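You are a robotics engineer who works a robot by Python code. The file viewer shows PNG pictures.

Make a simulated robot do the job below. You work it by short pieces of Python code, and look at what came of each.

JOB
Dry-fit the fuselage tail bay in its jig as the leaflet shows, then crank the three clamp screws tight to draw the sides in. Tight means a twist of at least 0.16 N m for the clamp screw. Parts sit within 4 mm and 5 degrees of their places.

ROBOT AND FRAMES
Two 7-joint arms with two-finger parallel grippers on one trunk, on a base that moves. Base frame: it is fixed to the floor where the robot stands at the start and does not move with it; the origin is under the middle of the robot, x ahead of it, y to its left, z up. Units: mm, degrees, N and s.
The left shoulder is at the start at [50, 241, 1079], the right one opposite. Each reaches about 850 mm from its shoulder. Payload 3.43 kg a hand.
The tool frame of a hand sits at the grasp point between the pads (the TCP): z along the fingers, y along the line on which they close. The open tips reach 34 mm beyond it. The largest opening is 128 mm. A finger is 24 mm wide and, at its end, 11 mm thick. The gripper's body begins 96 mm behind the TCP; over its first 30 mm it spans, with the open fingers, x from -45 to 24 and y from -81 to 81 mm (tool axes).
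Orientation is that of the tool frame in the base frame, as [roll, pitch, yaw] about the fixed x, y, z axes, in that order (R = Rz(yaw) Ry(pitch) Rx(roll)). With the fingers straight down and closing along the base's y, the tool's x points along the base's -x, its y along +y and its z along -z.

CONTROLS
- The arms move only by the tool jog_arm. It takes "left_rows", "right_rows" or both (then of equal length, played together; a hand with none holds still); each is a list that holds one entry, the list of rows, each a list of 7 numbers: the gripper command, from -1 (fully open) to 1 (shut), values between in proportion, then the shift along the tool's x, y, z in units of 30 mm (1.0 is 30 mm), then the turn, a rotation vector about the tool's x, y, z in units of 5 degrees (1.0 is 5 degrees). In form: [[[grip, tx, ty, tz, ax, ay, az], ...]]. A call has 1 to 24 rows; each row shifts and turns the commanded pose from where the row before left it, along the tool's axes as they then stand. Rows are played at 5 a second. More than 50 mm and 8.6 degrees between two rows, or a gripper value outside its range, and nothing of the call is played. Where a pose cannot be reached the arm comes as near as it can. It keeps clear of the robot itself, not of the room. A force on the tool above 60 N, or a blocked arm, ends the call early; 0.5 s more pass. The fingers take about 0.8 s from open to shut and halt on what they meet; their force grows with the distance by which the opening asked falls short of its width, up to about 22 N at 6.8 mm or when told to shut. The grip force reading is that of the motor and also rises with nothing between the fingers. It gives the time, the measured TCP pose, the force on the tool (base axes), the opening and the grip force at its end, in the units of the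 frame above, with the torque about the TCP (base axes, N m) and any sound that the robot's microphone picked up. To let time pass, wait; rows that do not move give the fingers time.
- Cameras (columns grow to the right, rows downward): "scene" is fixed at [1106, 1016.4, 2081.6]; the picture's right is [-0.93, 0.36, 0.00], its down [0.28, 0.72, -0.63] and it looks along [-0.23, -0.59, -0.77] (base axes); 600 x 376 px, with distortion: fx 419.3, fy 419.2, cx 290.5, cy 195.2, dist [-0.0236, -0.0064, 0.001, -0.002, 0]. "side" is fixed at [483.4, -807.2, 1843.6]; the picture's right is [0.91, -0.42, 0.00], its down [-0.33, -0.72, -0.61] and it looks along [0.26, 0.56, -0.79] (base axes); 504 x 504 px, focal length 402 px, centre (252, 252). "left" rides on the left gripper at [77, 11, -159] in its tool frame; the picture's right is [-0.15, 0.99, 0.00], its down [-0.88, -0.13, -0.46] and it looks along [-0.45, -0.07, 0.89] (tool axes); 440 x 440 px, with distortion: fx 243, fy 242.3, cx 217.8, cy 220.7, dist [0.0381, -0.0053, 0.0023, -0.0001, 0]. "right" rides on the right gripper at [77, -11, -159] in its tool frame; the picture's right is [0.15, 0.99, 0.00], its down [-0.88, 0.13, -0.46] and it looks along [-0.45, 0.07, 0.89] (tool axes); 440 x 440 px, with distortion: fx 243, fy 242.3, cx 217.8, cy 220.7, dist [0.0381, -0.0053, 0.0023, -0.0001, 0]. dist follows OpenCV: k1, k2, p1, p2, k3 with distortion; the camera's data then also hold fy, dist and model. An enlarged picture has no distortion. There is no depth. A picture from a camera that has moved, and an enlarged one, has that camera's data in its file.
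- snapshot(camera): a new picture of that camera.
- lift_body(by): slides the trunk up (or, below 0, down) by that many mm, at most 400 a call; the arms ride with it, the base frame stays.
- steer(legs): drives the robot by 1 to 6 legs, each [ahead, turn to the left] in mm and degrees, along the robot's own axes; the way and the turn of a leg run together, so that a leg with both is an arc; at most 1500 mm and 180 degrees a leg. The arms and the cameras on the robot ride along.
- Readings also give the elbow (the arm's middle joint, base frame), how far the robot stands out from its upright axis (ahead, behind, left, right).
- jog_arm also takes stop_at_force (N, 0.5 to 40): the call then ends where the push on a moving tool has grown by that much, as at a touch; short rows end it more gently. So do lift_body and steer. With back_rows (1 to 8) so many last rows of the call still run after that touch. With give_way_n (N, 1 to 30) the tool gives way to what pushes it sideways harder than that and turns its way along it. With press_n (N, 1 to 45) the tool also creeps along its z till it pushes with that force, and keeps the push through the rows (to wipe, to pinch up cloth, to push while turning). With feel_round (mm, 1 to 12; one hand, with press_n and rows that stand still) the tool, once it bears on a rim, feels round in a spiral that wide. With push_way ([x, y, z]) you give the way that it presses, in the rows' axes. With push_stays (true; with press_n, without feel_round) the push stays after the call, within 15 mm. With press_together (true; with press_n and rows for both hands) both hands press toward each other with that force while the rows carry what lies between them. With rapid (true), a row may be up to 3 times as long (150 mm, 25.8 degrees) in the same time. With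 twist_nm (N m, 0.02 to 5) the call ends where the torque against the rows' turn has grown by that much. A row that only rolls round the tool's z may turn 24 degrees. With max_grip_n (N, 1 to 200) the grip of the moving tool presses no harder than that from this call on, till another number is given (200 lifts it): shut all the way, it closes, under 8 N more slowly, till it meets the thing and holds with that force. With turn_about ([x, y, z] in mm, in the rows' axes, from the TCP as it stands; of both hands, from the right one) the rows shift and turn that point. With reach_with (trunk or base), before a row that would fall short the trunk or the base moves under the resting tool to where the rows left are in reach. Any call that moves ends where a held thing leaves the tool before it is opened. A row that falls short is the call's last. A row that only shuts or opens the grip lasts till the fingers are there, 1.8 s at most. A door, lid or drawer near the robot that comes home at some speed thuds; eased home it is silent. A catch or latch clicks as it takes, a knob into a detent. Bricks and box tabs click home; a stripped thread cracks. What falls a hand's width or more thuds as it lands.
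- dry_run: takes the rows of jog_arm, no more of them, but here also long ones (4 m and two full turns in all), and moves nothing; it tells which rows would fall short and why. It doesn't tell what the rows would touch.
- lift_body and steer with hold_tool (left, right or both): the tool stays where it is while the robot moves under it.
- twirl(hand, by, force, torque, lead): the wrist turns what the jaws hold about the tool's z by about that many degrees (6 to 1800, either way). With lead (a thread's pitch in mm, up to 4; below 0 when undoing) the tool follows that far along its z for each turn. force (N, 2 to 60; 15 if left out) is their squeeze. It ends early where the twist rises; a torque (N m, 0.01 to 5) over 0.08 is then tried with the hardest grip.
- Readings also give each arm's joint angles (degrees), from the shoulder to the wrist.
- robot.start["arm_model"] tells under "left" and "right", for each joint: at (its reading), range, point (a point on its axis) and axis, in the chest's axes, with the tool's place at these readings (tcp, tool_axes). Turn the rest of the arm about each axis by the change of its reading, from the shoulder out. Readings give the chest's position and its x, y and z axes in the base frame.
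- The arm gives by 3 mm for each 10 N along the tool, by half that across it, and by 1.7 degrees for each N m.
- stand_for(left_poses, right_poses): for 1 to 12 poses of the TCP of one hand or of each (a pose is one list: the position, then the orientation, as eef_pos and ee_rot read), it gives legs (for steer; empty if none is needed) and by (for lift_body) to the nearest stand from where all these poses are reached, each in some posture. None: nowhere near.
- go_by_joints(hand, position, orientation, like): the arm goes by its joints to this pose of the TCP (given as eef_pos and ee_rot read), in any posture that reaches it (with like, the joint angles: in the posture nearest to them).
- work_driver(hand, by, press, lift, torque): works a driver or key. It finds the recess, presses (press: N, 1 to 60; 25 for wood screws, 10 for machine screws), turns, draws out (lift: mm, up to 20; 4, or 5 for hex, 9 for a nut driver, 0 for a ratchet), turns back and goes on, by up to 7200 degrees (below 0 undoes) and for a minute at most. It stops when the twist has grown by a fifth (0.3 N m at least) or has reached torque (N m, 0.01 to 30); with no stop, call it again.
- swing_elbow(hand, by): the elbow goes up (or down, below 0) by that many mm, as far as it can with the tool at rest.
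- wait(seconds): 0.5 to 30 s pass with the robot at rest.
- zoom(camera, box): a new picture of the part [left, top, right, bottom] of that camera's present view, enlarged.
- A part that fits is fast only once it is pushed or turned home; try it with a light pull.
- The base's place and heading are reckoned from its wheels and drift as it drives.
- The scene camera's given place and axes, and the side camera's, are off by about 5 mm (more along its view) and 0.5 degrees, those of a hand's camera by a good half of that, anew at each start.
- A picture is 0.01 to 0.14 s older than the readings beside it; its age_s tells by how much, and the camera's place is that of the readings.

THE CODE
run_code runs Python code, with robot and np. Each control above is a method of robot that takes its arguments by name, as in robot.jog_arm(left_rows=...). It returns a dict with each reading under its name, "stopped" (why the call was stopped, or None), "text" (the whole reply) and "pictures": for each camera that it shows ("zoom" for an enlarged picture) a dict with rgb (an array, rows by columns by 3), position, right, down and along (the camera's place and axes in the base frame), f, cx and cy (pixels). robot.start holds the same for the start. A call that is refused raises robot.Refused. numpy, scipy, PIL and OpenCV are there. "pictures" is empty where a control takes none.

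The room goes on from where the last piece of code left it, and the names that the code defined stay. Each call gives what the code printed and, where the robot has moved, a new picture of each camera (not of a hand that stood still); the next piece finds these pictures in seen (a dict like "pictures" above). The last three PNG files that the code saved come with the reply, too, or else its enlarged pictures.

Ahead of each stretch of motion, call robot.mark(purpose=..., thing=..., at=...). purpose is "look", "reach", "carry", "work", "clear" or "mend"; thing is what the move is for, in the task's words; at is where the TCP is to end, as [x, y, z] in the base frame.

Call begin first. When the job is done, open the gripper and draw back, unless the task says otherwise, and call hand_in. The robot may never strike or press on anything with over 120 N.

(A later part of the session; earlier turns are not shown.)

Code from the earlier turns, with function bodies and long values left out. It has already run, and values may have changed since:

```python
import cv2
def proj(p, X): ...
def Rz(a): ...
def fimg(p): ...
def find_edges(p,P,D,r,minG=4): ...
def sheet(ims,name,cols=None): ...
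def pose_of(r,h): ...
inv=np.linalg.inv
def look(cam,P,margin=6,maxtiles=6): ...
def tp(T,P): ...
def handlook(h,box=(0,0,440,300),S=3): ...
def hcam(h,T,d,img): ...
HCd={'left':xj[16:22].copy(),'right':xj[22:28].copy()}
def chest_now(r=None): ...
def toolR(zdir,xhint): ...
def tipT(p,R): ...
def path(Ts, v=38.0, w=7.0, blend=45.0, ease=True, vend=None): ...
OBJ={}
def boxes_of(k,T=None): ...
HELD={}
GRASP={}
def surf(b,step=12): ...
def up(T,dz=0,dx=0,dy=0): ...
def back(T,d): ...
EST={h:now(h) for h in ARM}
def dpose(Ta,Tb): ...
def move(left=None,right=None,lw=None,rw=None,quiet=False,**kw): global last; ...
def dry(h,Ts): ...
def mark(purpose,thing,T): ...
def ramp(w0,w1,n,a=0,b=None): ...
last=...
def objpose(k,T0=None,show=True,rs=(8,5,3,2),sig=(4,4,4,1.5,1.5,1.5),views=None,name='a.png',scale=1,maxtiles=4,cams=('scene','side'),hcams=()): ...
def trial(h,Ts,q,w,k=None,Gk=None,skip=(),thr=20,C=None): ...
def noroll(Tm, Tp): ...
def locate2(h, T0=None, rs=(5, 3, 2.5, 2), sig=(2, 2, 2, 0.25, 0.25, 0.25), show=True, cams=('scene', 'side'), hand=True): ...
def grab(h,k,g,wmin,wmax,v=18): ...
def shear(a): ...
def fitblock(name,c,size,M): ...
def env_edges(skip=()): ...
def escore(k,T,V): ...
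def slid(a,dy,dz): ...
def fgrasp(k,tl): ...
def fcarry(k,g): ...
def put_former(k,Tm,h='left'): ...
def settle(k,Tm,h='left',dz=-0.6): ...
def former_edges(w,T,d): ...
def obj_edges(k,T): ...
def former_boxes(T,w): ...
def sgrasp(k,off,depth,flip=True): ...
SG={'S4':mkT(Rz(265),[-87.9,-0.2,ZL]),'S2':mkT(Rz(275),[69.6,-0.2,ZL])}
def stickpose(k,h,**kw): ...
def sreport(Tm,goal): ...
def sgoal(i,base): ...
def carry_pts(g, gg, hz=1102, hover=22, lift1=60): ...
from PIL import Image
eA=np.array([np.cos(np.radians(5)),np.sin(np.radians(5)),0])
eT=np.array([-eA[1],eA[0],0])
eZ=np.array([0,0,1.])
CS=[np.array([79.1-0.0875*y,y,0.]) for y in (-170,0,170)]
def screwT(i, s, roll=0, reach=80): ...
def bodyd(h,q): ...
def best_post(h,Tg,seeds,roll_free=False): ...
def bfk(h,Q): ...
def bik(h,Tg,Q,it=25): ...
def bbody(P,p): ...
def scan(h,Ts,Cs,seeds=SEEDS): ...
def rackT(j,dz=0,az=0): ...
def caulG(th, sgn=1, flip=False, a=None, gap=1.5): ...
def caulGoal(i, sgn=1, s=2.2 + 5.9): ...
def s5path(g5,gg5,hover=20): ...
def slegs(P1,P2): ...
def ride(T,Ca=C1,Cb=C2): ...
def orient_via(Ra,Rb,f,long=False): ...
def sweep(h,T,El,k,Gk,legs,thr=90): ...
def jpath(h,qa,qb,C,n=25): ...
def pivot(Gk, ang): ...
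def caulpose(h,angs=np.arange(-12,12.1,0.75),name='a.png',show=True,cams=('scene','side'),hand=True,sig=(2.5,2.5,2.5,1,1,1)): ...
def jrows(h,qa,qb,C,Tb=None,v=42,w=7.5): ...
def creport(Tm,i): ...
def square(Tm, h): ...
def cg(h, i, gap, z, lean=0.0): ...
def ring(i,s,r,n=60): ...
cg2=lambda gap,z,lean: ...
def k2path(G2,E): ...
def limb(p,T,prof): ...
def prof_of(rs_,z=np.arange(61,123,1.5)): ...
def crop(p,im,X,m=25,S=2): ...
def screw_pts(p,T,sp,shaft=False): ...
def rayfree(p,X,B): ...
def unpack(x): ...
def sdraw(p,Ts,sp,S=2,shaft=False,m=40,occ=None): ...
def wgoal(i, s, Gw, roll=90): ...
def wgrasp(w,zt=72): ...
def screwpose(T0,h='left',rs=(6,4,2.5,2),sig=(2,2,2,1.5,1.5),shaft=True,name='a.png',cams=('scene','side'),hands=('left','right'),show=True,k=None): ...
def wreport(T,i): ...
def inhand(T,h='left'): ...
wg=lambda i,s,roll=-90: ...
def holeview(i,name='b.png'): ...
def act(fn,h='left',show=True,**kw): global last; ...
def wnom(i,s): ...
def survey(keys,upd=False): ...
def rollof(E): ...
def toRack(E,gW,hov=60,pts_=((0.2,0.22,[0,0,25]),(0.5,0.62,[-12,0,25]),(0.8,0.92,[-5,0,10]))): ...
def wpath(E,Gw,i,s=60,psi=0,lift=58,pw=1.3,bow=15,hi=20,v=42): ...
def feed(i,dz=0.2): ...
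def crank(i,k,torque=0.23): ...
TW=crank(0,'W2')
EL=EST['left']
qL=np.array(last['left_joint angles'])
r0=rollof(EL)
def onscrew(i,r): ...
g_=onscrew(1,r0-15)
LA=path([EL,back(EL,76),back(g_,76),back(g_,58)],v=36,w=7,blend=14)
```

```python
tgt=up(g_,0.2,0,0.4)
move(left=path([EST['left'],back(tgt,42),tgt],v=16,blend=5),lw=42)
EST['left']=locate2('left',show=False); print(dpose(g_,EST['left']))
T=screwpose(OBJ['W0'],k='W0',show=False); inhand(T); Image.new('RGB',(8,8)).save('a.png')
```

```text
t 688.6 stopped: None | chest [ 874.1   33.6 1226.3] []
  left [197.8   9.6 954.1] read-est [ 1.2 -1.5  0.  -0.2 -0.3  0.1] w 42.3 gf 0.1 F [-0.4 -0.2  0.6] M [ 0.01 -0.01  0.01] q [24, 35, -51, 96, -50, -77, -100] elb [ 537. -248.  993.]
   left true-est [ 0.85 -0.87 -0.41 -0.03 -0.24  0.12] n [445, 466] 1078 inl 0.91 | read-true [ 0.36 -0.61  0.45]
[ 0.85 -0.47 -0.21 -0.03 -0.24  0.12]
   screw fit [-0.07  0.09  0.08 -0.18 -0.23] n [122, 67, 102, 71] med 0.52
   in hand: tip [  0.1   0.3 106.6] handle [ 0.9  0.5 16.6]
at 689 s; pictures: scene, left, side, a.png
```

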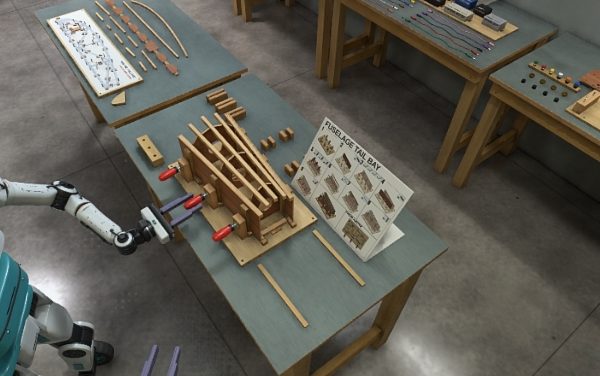

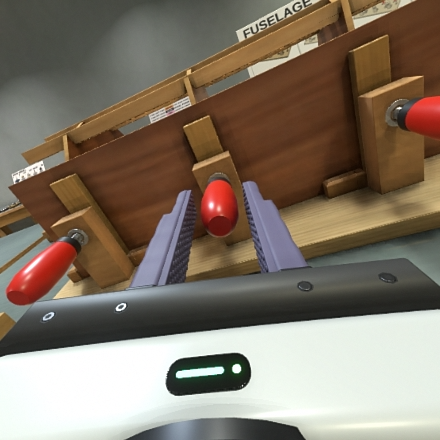

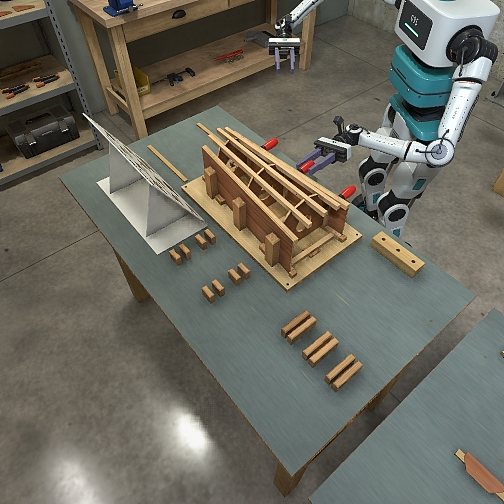

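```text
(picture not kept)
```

```python
def twist():
    z=pose_of(last,'left')[:3,2]; return -float(np.array(last['left_ft_torque'])@z)
mark('work','clamp screw',g_)
move(left=[EST['left']],lw=0); print('twist',twist())
act(robot.jog_arm,left_rows=[[[1,0,0,0.0004,0,0,0.3]]*18],twist_nm=0.21); print('twist',twist())
Image.new('RGB',(8,8)).save('a.png')
```

```text
t 689.9 stopped: None | chest [ 874.    33.6 1226.3] []
  left [198.4  10.  954.1] read-est [ 1.  -0.2  0.4 -0.  -0.1 -0.1] w 28.2 gf 21.9 F [-0.1  0.2 -0.7] M [-0.   -0.01  0.02] q [24, 35, -51, 96, -50, -77, -100] elb [ 537. -248.  993.]
twist -0.002932638035614185
t: 690.7
left_wrist_force: [0.9, 1.3, -0.1]
left_ft_torque: [-0.28, -0.11, 0.02]
left_width: 28.2
left_grip_force: 22.2
left_joint angles: [24.0, 34.9, -51.3, 96.5, -50.3, -77.3, -100.5]
left joints allow a turn about the tool's z of: [120.0, -290.0]
stopped in row 2 (left hand): the torque grew by the amount asked; the commanded pose is now the measured one
   moved (tool axes) [0. 0. 0.] rot [-0.1 -0.   1. ]
twist -0.3000417269591992
at 691 s; pictures: scene, left, side, a.png
```

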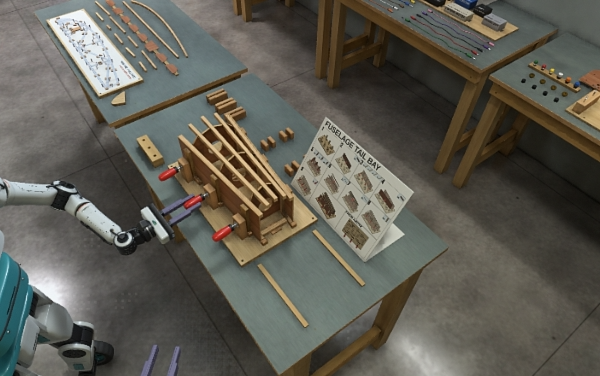

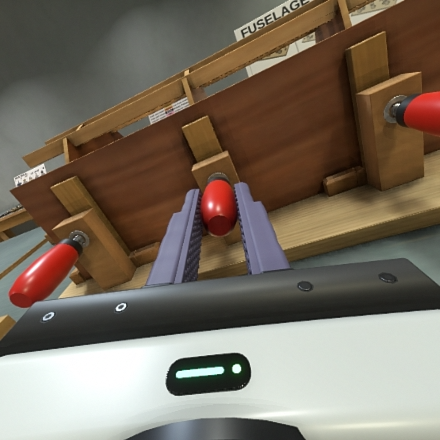

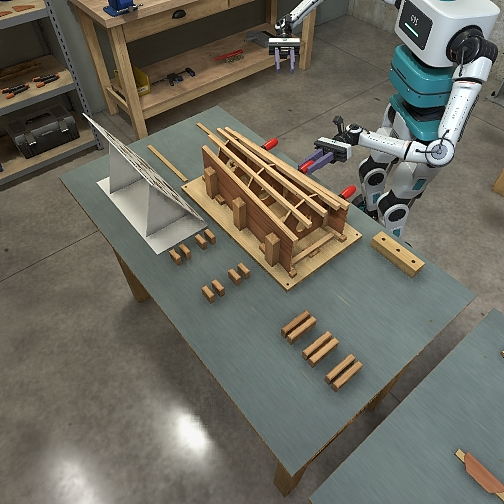

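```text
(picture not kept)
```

```python
EL=EST['left']; qL=np.array(last['left_joint angles'])
end=up(back(EL,105),35,0,-70)
LA=path([EL,back(EL,80),end],v=30,blend=16)
q1,El=trial('left',LA,qL,50,thr=40,skip=('table',))
if dry('left',LA):
    mark('clear','clamp screw',end)
    move(left=[EL],lw=48,quiet=True)
    move(left=LA,lw=ramp(48,80,len(LA),2))
    print(last['text'][-300:])
    EST['left']=locate2('left',show=False)
    for k_,i in (('W2',0),('W0',1),('W1',2)):
        T=screwpose(wnom(i,12),k=k_,show=False); wreport(T,i)
    p=look('scene',np.array([[100,-250,878],[100,250,878],[-130,-250,1060],[-100,250,1060.],[230,-170,950],[200,170,950]]),margin=4,maxtiles=9)
    Image.fromarray((255*(p['rgb']/255.)**0.7).astype(np.uint8)).save('a.png')
    p=look('side',np.array([[100,-260,878],[100,250,1060],[-150,-260,878],[-130,250,1060.],[230,-170,950]]),margin=4,maxtiles=9)
    Image.fromarray((255*(p['rgb']/255.)**0.8).astype(np.uint8)).save('b.png')
```

```text
left rows 7 maxerr 0.0 margin [ 75.  57.  93.  20. 108.  25.  68.] end q [   9.   47.  -50.  124.  -54.  -90. -104.] elbow z min 978
   near: fing-W0 7.7@0
dry: every row is in reach
t 693.3 stopped: None | chest [ 874.1   33.6 1226.3] []
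  left [303.5 -50.9 988.2] read-est [ 1.5 -0.3 -0.9  0.8 -0.2 -0.3] w 79.8 gf 0.0 F [0.3 0.2 0.5] M [-0.01  0.   -0.02] q [9, 48, -50, 124, -54, -90, -103] elb [ 571. -333. 1011.]
llow a turn about the tool's z of: [80.0, -300.0]
trunk travel left (down, up): [-397.0, 4.0]
robot x, y, heading: [1757.7, 212.6, 164.9]
stands out: [585.0, 280.0, 531.0, 555.0]
chest position: [1757.6, 215.3, 1224.7]
chest axes: [[-0.9659, 0.2588, 0.0001], [-0.2588, -0.9659, 0.0], [0.0, 0.0, 1.0]]
   left true-est [ 0.38 -1.12 -1.52  0.78 -0.01 -0.37] n [456, 534] 1672 inl 0.89 | read-true [1.09 0.84 0.59]
   screw fit [ 0.37  0.25 -0.26  0.43  0.06] n [120, 83, 0, 83] med 0.41
   tip (s, along, up) [11.7  0.3  1. ] handle [101.7   0.4   0.3]
   screw fit [ 0.44  0.3   0.08 -0.52  0.03] n [122, 83, 87, 110] med 0.52
   tip (s, along, up) [12.1  0.4 -0.2] handle [102.1   0.5   0.6]
   screw fit [ 0.44  0.24  0.13 -0.3  -0.21] n [122, 81, 64, 99] med 0.42
   tip (s, along, up) [12.1  0.7  0. ] handle [102.1   0.4   0.5]
at 693 s; pictures: scene, left, side, a.png, b.png
```

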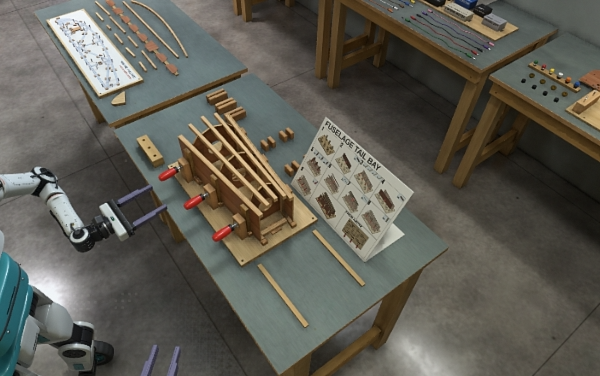

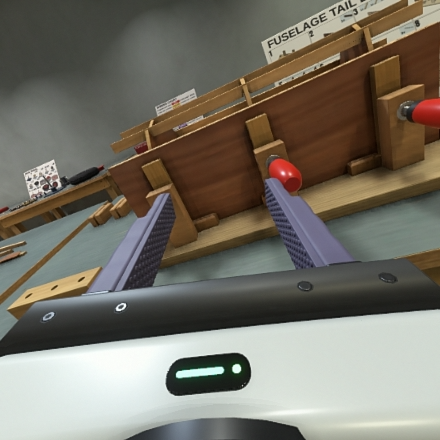

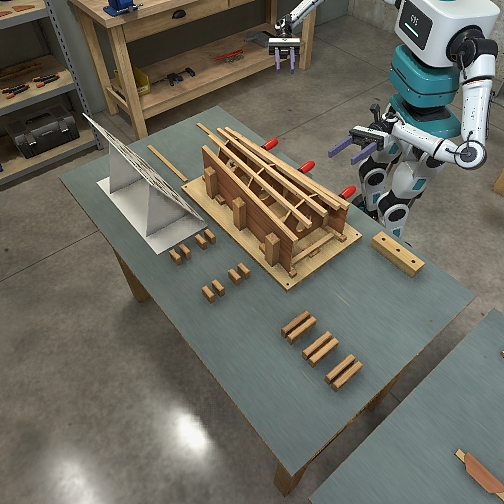

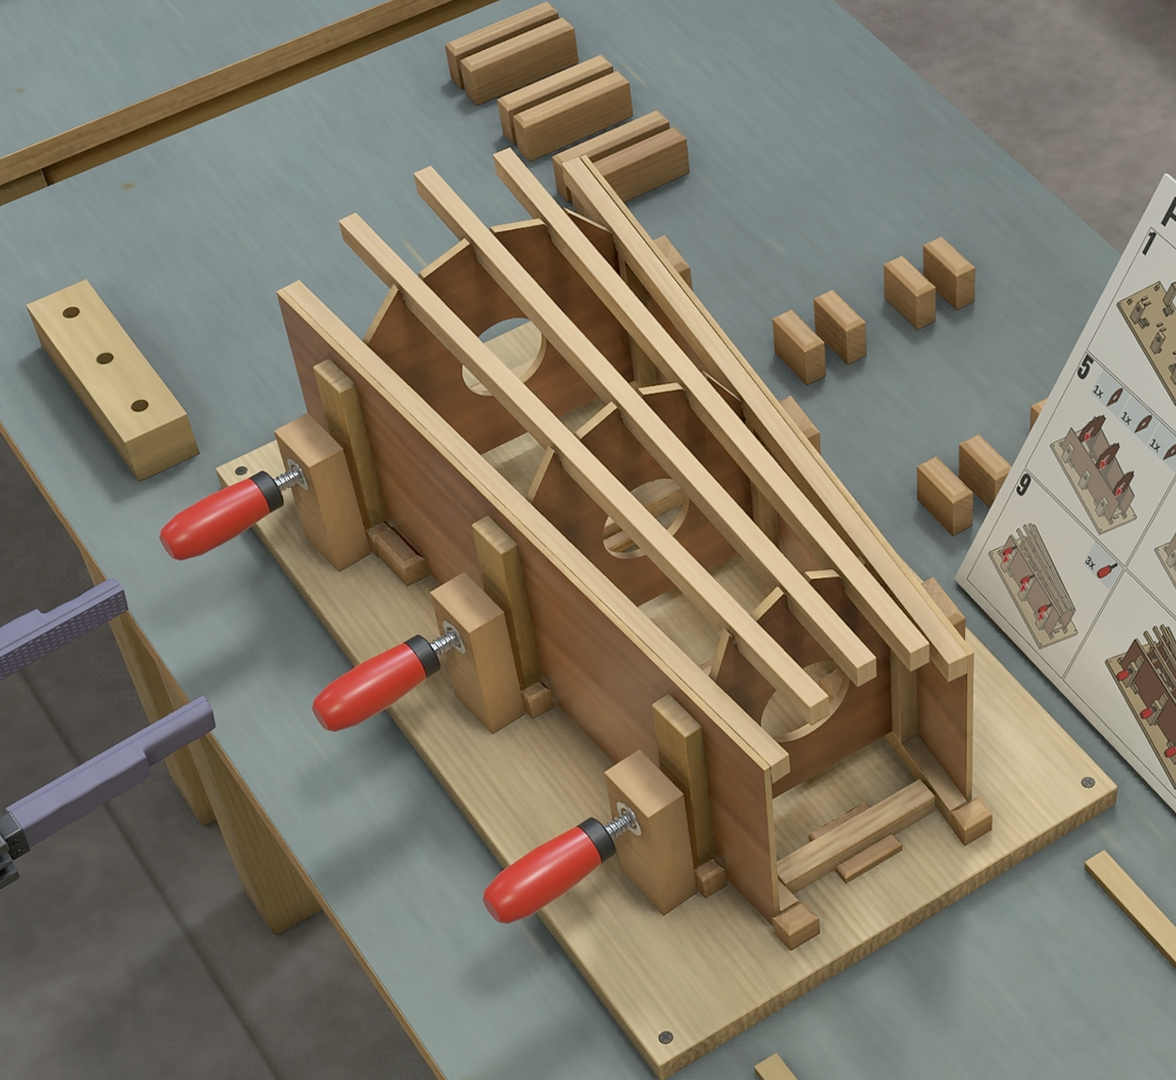

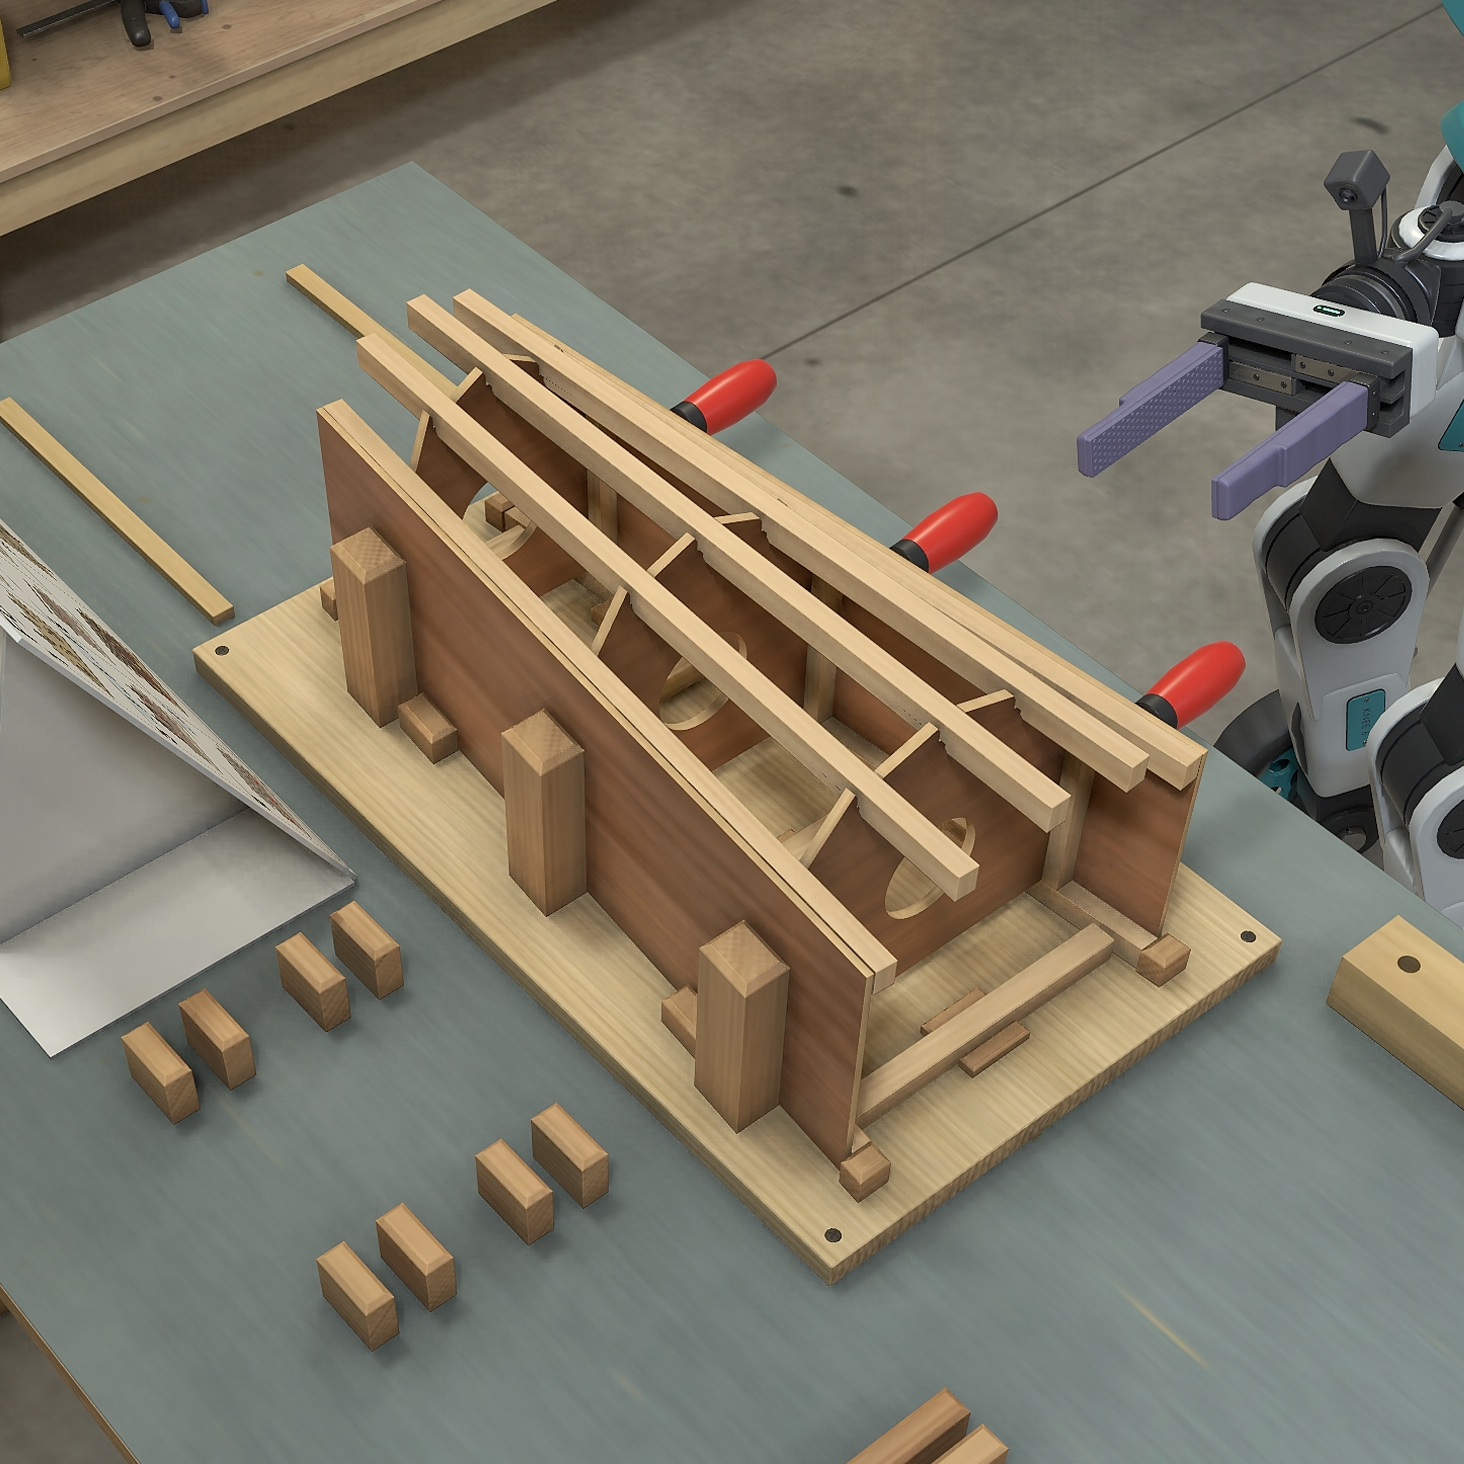

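```python
R2=survey(['A','B','Fw','Fm','Fn','S4','S3','S1','S5','C1','C2','C3','C4'])
T=objpose('S2',OBJ['S2'],maxtiles=6,rs=(2,1.5),sig=(1,1,1,.3,.3,.3),show=True); print(dpose(OBJ['S2'],T))
for kk in ('S3','S1','S5'): sreport(R2[kk],SG[kk])
for kk,i in (('K2',0),('K1',1),('K3',2)):
    P=np.vstack([surf(b,1000) for b in boxes_of(kk,OBJ[kk])]); V=[look('scene',P,margin=4,maxtiles=2)]
    for hh in ('left','right'):
        p0=hcam(hh,EST[hh],HCd[hh],dict(f=243.,cx=217.8,cy=220.7,rgb=np.zeros((440,440,3),np.uint8))); q=proj(p0,P); lo=np.clip(q.min(0)-8,0,360); hi=np.clip(q.max(0)+8,lo+75,440)
        V.append(hcam(hh,EST[hh],HCd[hh],handlook(hh,tuple(int(v) for v in np.r_[lo,hi]),S=6)))
    T=objpose(kk,caulGoal(i,s=6.2),views=V,rs=(6,4,2.5,2),sig=(2,2,1,1,1,.5),show=False); creport(T,i)
```

```text
A n [498, 472] med|res| 0.30 inl 0.85 pos [ 78.6  -0.4 879.1] d [-0.1 -0.  -0.  -0.   0.  -0. ] vs goal [-0.2 -0.4  0.3  0.1 -0.9 -0. ]
B n [459, 492] med|res| 0.28 inl 0.87 pos [-96.5   0.5 878.5] d [ 0.   0.5 -0.3  0.1 -0.1  0.1] vs goal [ 0.1  0.3 -0.3  0.1 -0.1  0. ]
Fw n [92, 112] med|res| 0.10 inl 0.98 pos [ -10.  -170.8  895. ] d [-0.4 -0.1  0.1 -0.  -0.1 -0.1] vs goal [-1.2 -1.   0.2  0.  -0.2 -0.2]
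Fm n [87, 91] med|res| 0.13 inl 0.96 pos [-10.   -0.8 895. ] d [-0.4 -0.1  0.1  0.  -0.2 -0.1] vs goal [-0.7 -1.   0.2  0.1 -0.2 -0.1]
Fn n [94, 51] med|res| 0.15 inl 0.97 pos [-10.5 170.  895. ] d [-0.4 -0.2 -0.  -0.1 -0.1 -0.1] vs goal [-1.2  0.3  0.2  0.4 -0.  -0.2]
S4 n [450, 342] med|res| 0.17 inl 0.98 pos [ -88.4   -0.8 1021.3] d [-0.3  0.2  0.2  0.   0.3 -0.1] 
S3 n [481, 490] med|res| 0.23 inl 0.98 pos [ -52.7   -0.2 1051.2] d [-0.4  0.2  0.1 -0.  -0.8 -0.1] 
S1 n [478, 462] med|res| 0.17 inl 0.97 pos [  32.    -1.9 1051. ] d [-0.4 -0.5  0.2 -0.  -0.2 -0.1] 
S5 n [481, 485] med|res| 0.24 inl 0.98 pos [  -9.8   -1.9 1061.2] d [-0.4 -0.8  0.   0.  -1.  -0.1] 
C1 n [3, 0] med|res| 0.03 inl 1.00 pos [ -9.3  75.2 886.6] d [-0.   0.1 -0.1 -0.   0.   0. ] vs goal [  -0.     0.1   -0.1   -0.    -0.  -180. ]
C2 n [100, 0] med|res| 0.21 inl 0.99 pos [ -9.3 217.8 886.1] d [ 0.  -0.5 -0.6 -1.3 -0.1 -0.1] vs goal [ 0.  -0.2 -0.6 -1.3 -0.1 -0.1]
C3 n [0, 126] med|res| 0.07 inl 0.98 pos [  -9.9 -218.3  885.8] d [-0.6 -0.3 -0.9 -0.1 -0.  -0.4] vs goal [ -0.6  -0.3  -0.9  -0.    0.1 179.6]
C4 n [0, 13] med|res| 0.07 inl 0.95 pos [-10.1 -75.2 886.6] d [ 0.  -0.2 -0.1 -0.   0.  -0. ] vs goal [  -0.8   -0.2   -0.1   -0.    -0.  -180. ]
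n [340, 245] med|res| 0.38 inl 0.97
   S2 meas-pred [-0.97 -0.59 -0.05 -0.28  3.46 -0.11] pos [  67.76   -1.25 1021.05] rpy [ -3.47   0.03 -84.99]
[-0.97 -0.59 -0.05 -0.28  3.46 -0.11]
   off at y=168,0,-170: [-0.4  0.7  0.3] [-0.4  0.7  0.3] [-0.5  0.7  0.3]
   off at y=168,0,-170: [-1.1 -0.9  0.1] [-0.7 -0.9  0.1] [-0.3 -0.9  0.1]
   off at y=-170,0,169: [-0.4 -0.9  0.3] [ 0.  -0.9  0.3] [ 0.5 -0.9  0.3]
n [117, 89, 94] med|res| 0.38 inl 0.80
   K2 meas-pred [-0.19  0.44  0.66 -0.04 -0.64 -1.19] pos [  99.96 -169.02  946.76] rpy [  8.39 -89.36 175.42]
   caul bottom (gap to clamped face, along, height) [0.9 0.3 0.7] top [ -0.6   0.6 135.3] yaw -1.2
n [113, 56, 113] med|res| 0.50 inl 0.79
   K1 meas-pred [ 0.11 -0.9   0.59  0.11 -0.74  0.01] pos [ 85.39  -0.36 946.69] rpy [  -3.77  -89.25 -171.23]
   caul bottom (gap to clamped face, along, height) [ 1.2 -0.8  0.6] top [ -0.5  -1.  135.2] yaw 0.0
n [115, 85, 87] med|res| 0.36 inl 0.84
   K3 meas-pred [ 0.28  0.47  0.83  0.12 -0.82 -1.58] pos [ 70.68 171.01 946.93] rpy [  -3.9   -89.17 -172.68]
   caul bottom (gap to clamped face, along, height) [1.6 0.5 0.8] top [ -0.4   0.4 135.4] yaw -1.6
at 693 s; pictures: a.png
```

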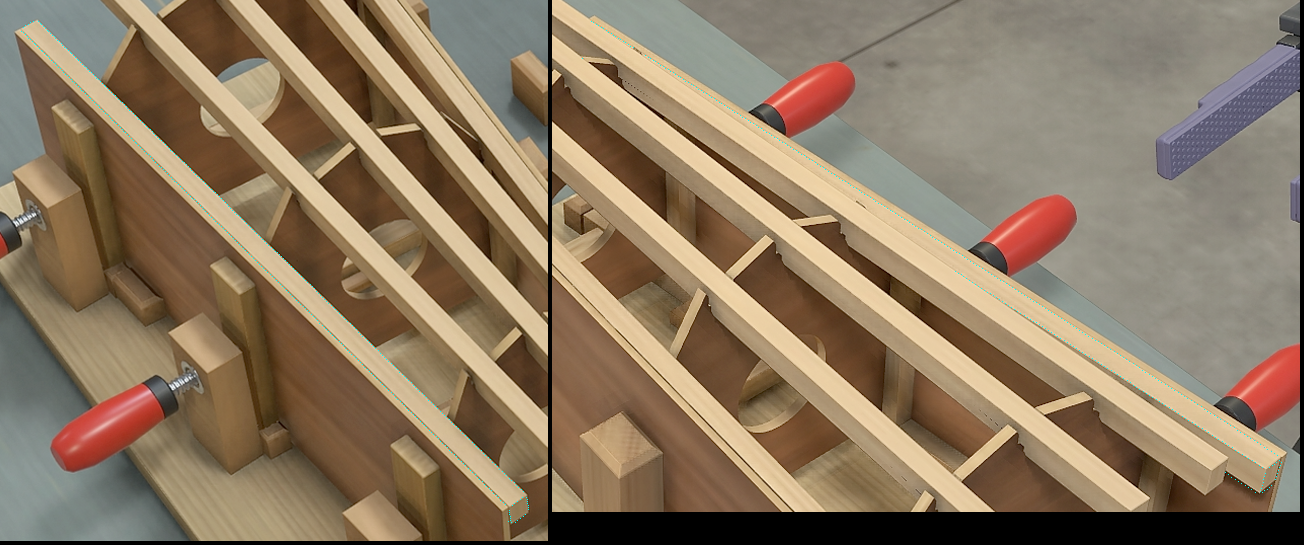

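```python
T2=noroll(T,OBJ['S2']); ims=[]
def endview(p,u):
    X=tp(T2,[[u,y,z] for y,z in ((-6,-8),(6,-8),(6,8),(-6,8))]); q=proj(p,X); c=q.mean(0).astype(int); S=7; m=36
    im=p['rgb'][c[1]-m:c[1]+m,c[0]-m:c[0]+m].astype(np.float32); lo,hi=np.percentile(im,2),np.percentile(im,99.5)
    im=cv2.resize(np.clip((im-lo)/(hi-lo)*255,0,255).astype(np.uint8),None,fx=S,fy=S,interpolation=cv2.INTER_CUBIC)
    for a,b in zip(q,np.roll(q,-1,0)):
        for t in np.linspace(0,1,7): cv2.circle(im,tuple(np.round((a+(b-a)*t-c+m)*S+3).astype(int)),1,(255,0,0),-1)
    fimg(p); out=[]
    for y in (-6,6):
        z=np.linspace(-6,6,13); Xe=tp(T2,np.c_[u+0*z,y+0*z,z]); qq,n,ok=find_edges(p,Xe,np.tile(eZ,(13,1)),3,minG=1.5)
        e=((qq-proj(p,Xe))*n).sum(1); k_=((proj(p,Xe+T2[:3,1])-proj(p,Xe))*n).sum(1).mean()
        if ok.sum()>6: out.append(np.round([np.degrees(np.polyfit(z[ok],e[ok]/k_,1)[0]),np.mean(e[ok]/k_)],1).tolist())
    print('   edge lean (deg), offset (mm):',out); return im
ims.append(endview(look('scene',tp(T2,[[-240,0,0]])+np.array([[-20,-20,-20],[20,20,20]]),margin=2,maxtiles=1),-240))
ims.append(endview(look('side',tp(T2,[[240,0,0]])+np.array([[-20,-20,-20],[20,20,20]]),margin=2,maxtiles=1),240))
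p0=hcam('right',EST['right'],HCd['right'],dict(f=243.,cx=217.8,cy=220.7,rgb=np.zeros((440,440,3),np.uint8))); c=proj(p0,tp(T2,[[-240,0,0]]))[0]
ims.append(endview(hcam('right',EST['right'],HCd['right'],handlook('right',tuple(int(v) for v in np.r_[c-35,c+35]),S=6)),-240))
sheet(ims,'a.png')
```

```text
edge lean (deg), offset (mm): []
   edge lean (deg), offset (mm): []
   edge lean (deg), offset (mm): [[-2.8, -0.1], [-8.0, 0.1]]
at 693 s; pictures: a.png
```

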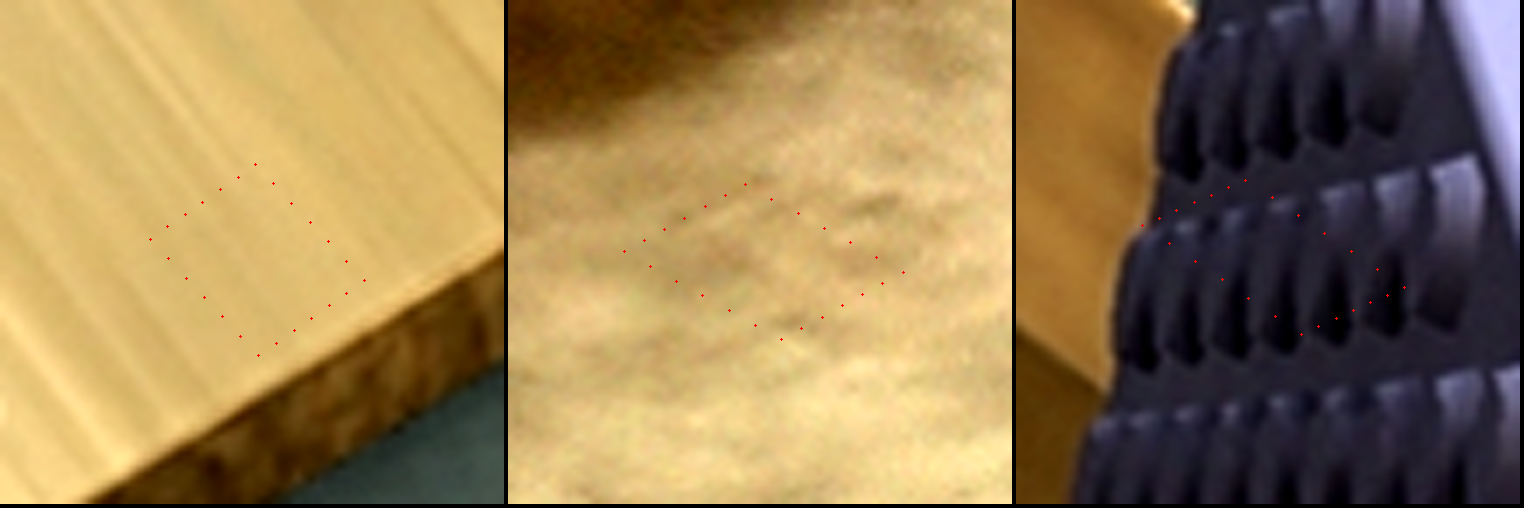

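```python
T2=up(OBJ['S2'],0,-1.0,-0.6); ims=[]
ims.append(endview(look('scene',tp(T2,[[-240,0,0]])+np.array([[-20,-20,-20],[20,20,20]]),margin=2,maxtiles=1),-240))
ims.append(endview(look('side',tp(T2,[[240,0,0]])+np.array([[-20,-20,-20],[20,20,20]]),margin=2,maxtiles=1),240))
c=proj(p0,tp(T2,[[-240,0,0]]))[0]
ims.append(endview(hcam('right',EST['right'],HCd['right'],handlook('right',tuple(int(v) for v in np.r_[c-35,c+35]),S=6)),-240))
sheet(ims,'a.png')
```

```text
edge lean (deg), offset (mm): [[0.5, 0.3], [0.0, 0.2]]
   edge lean (deg), offset (mm): [[-5.2, 0.6], [0.5, -0.4]]
   edge lean (deg), offset (mm): [[-0.2, -0.4], [-2.8, -0.4]]
at 693 s; pictures: a.png
```

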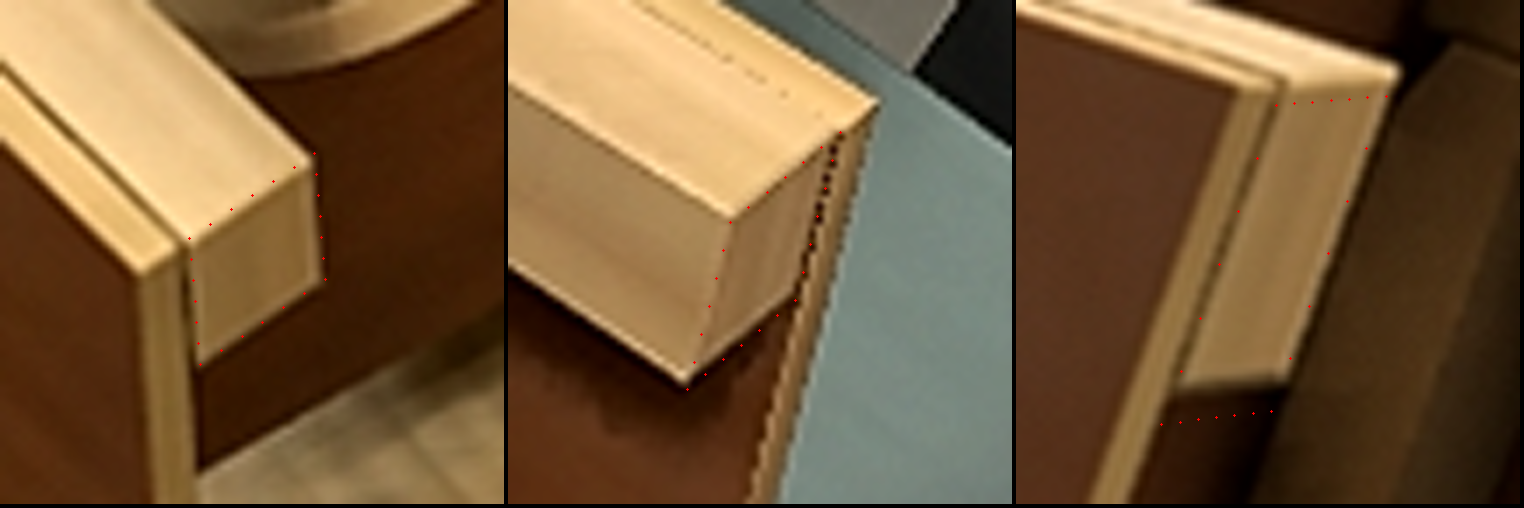

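Request:
hand_in()

```text
Handed in.
```

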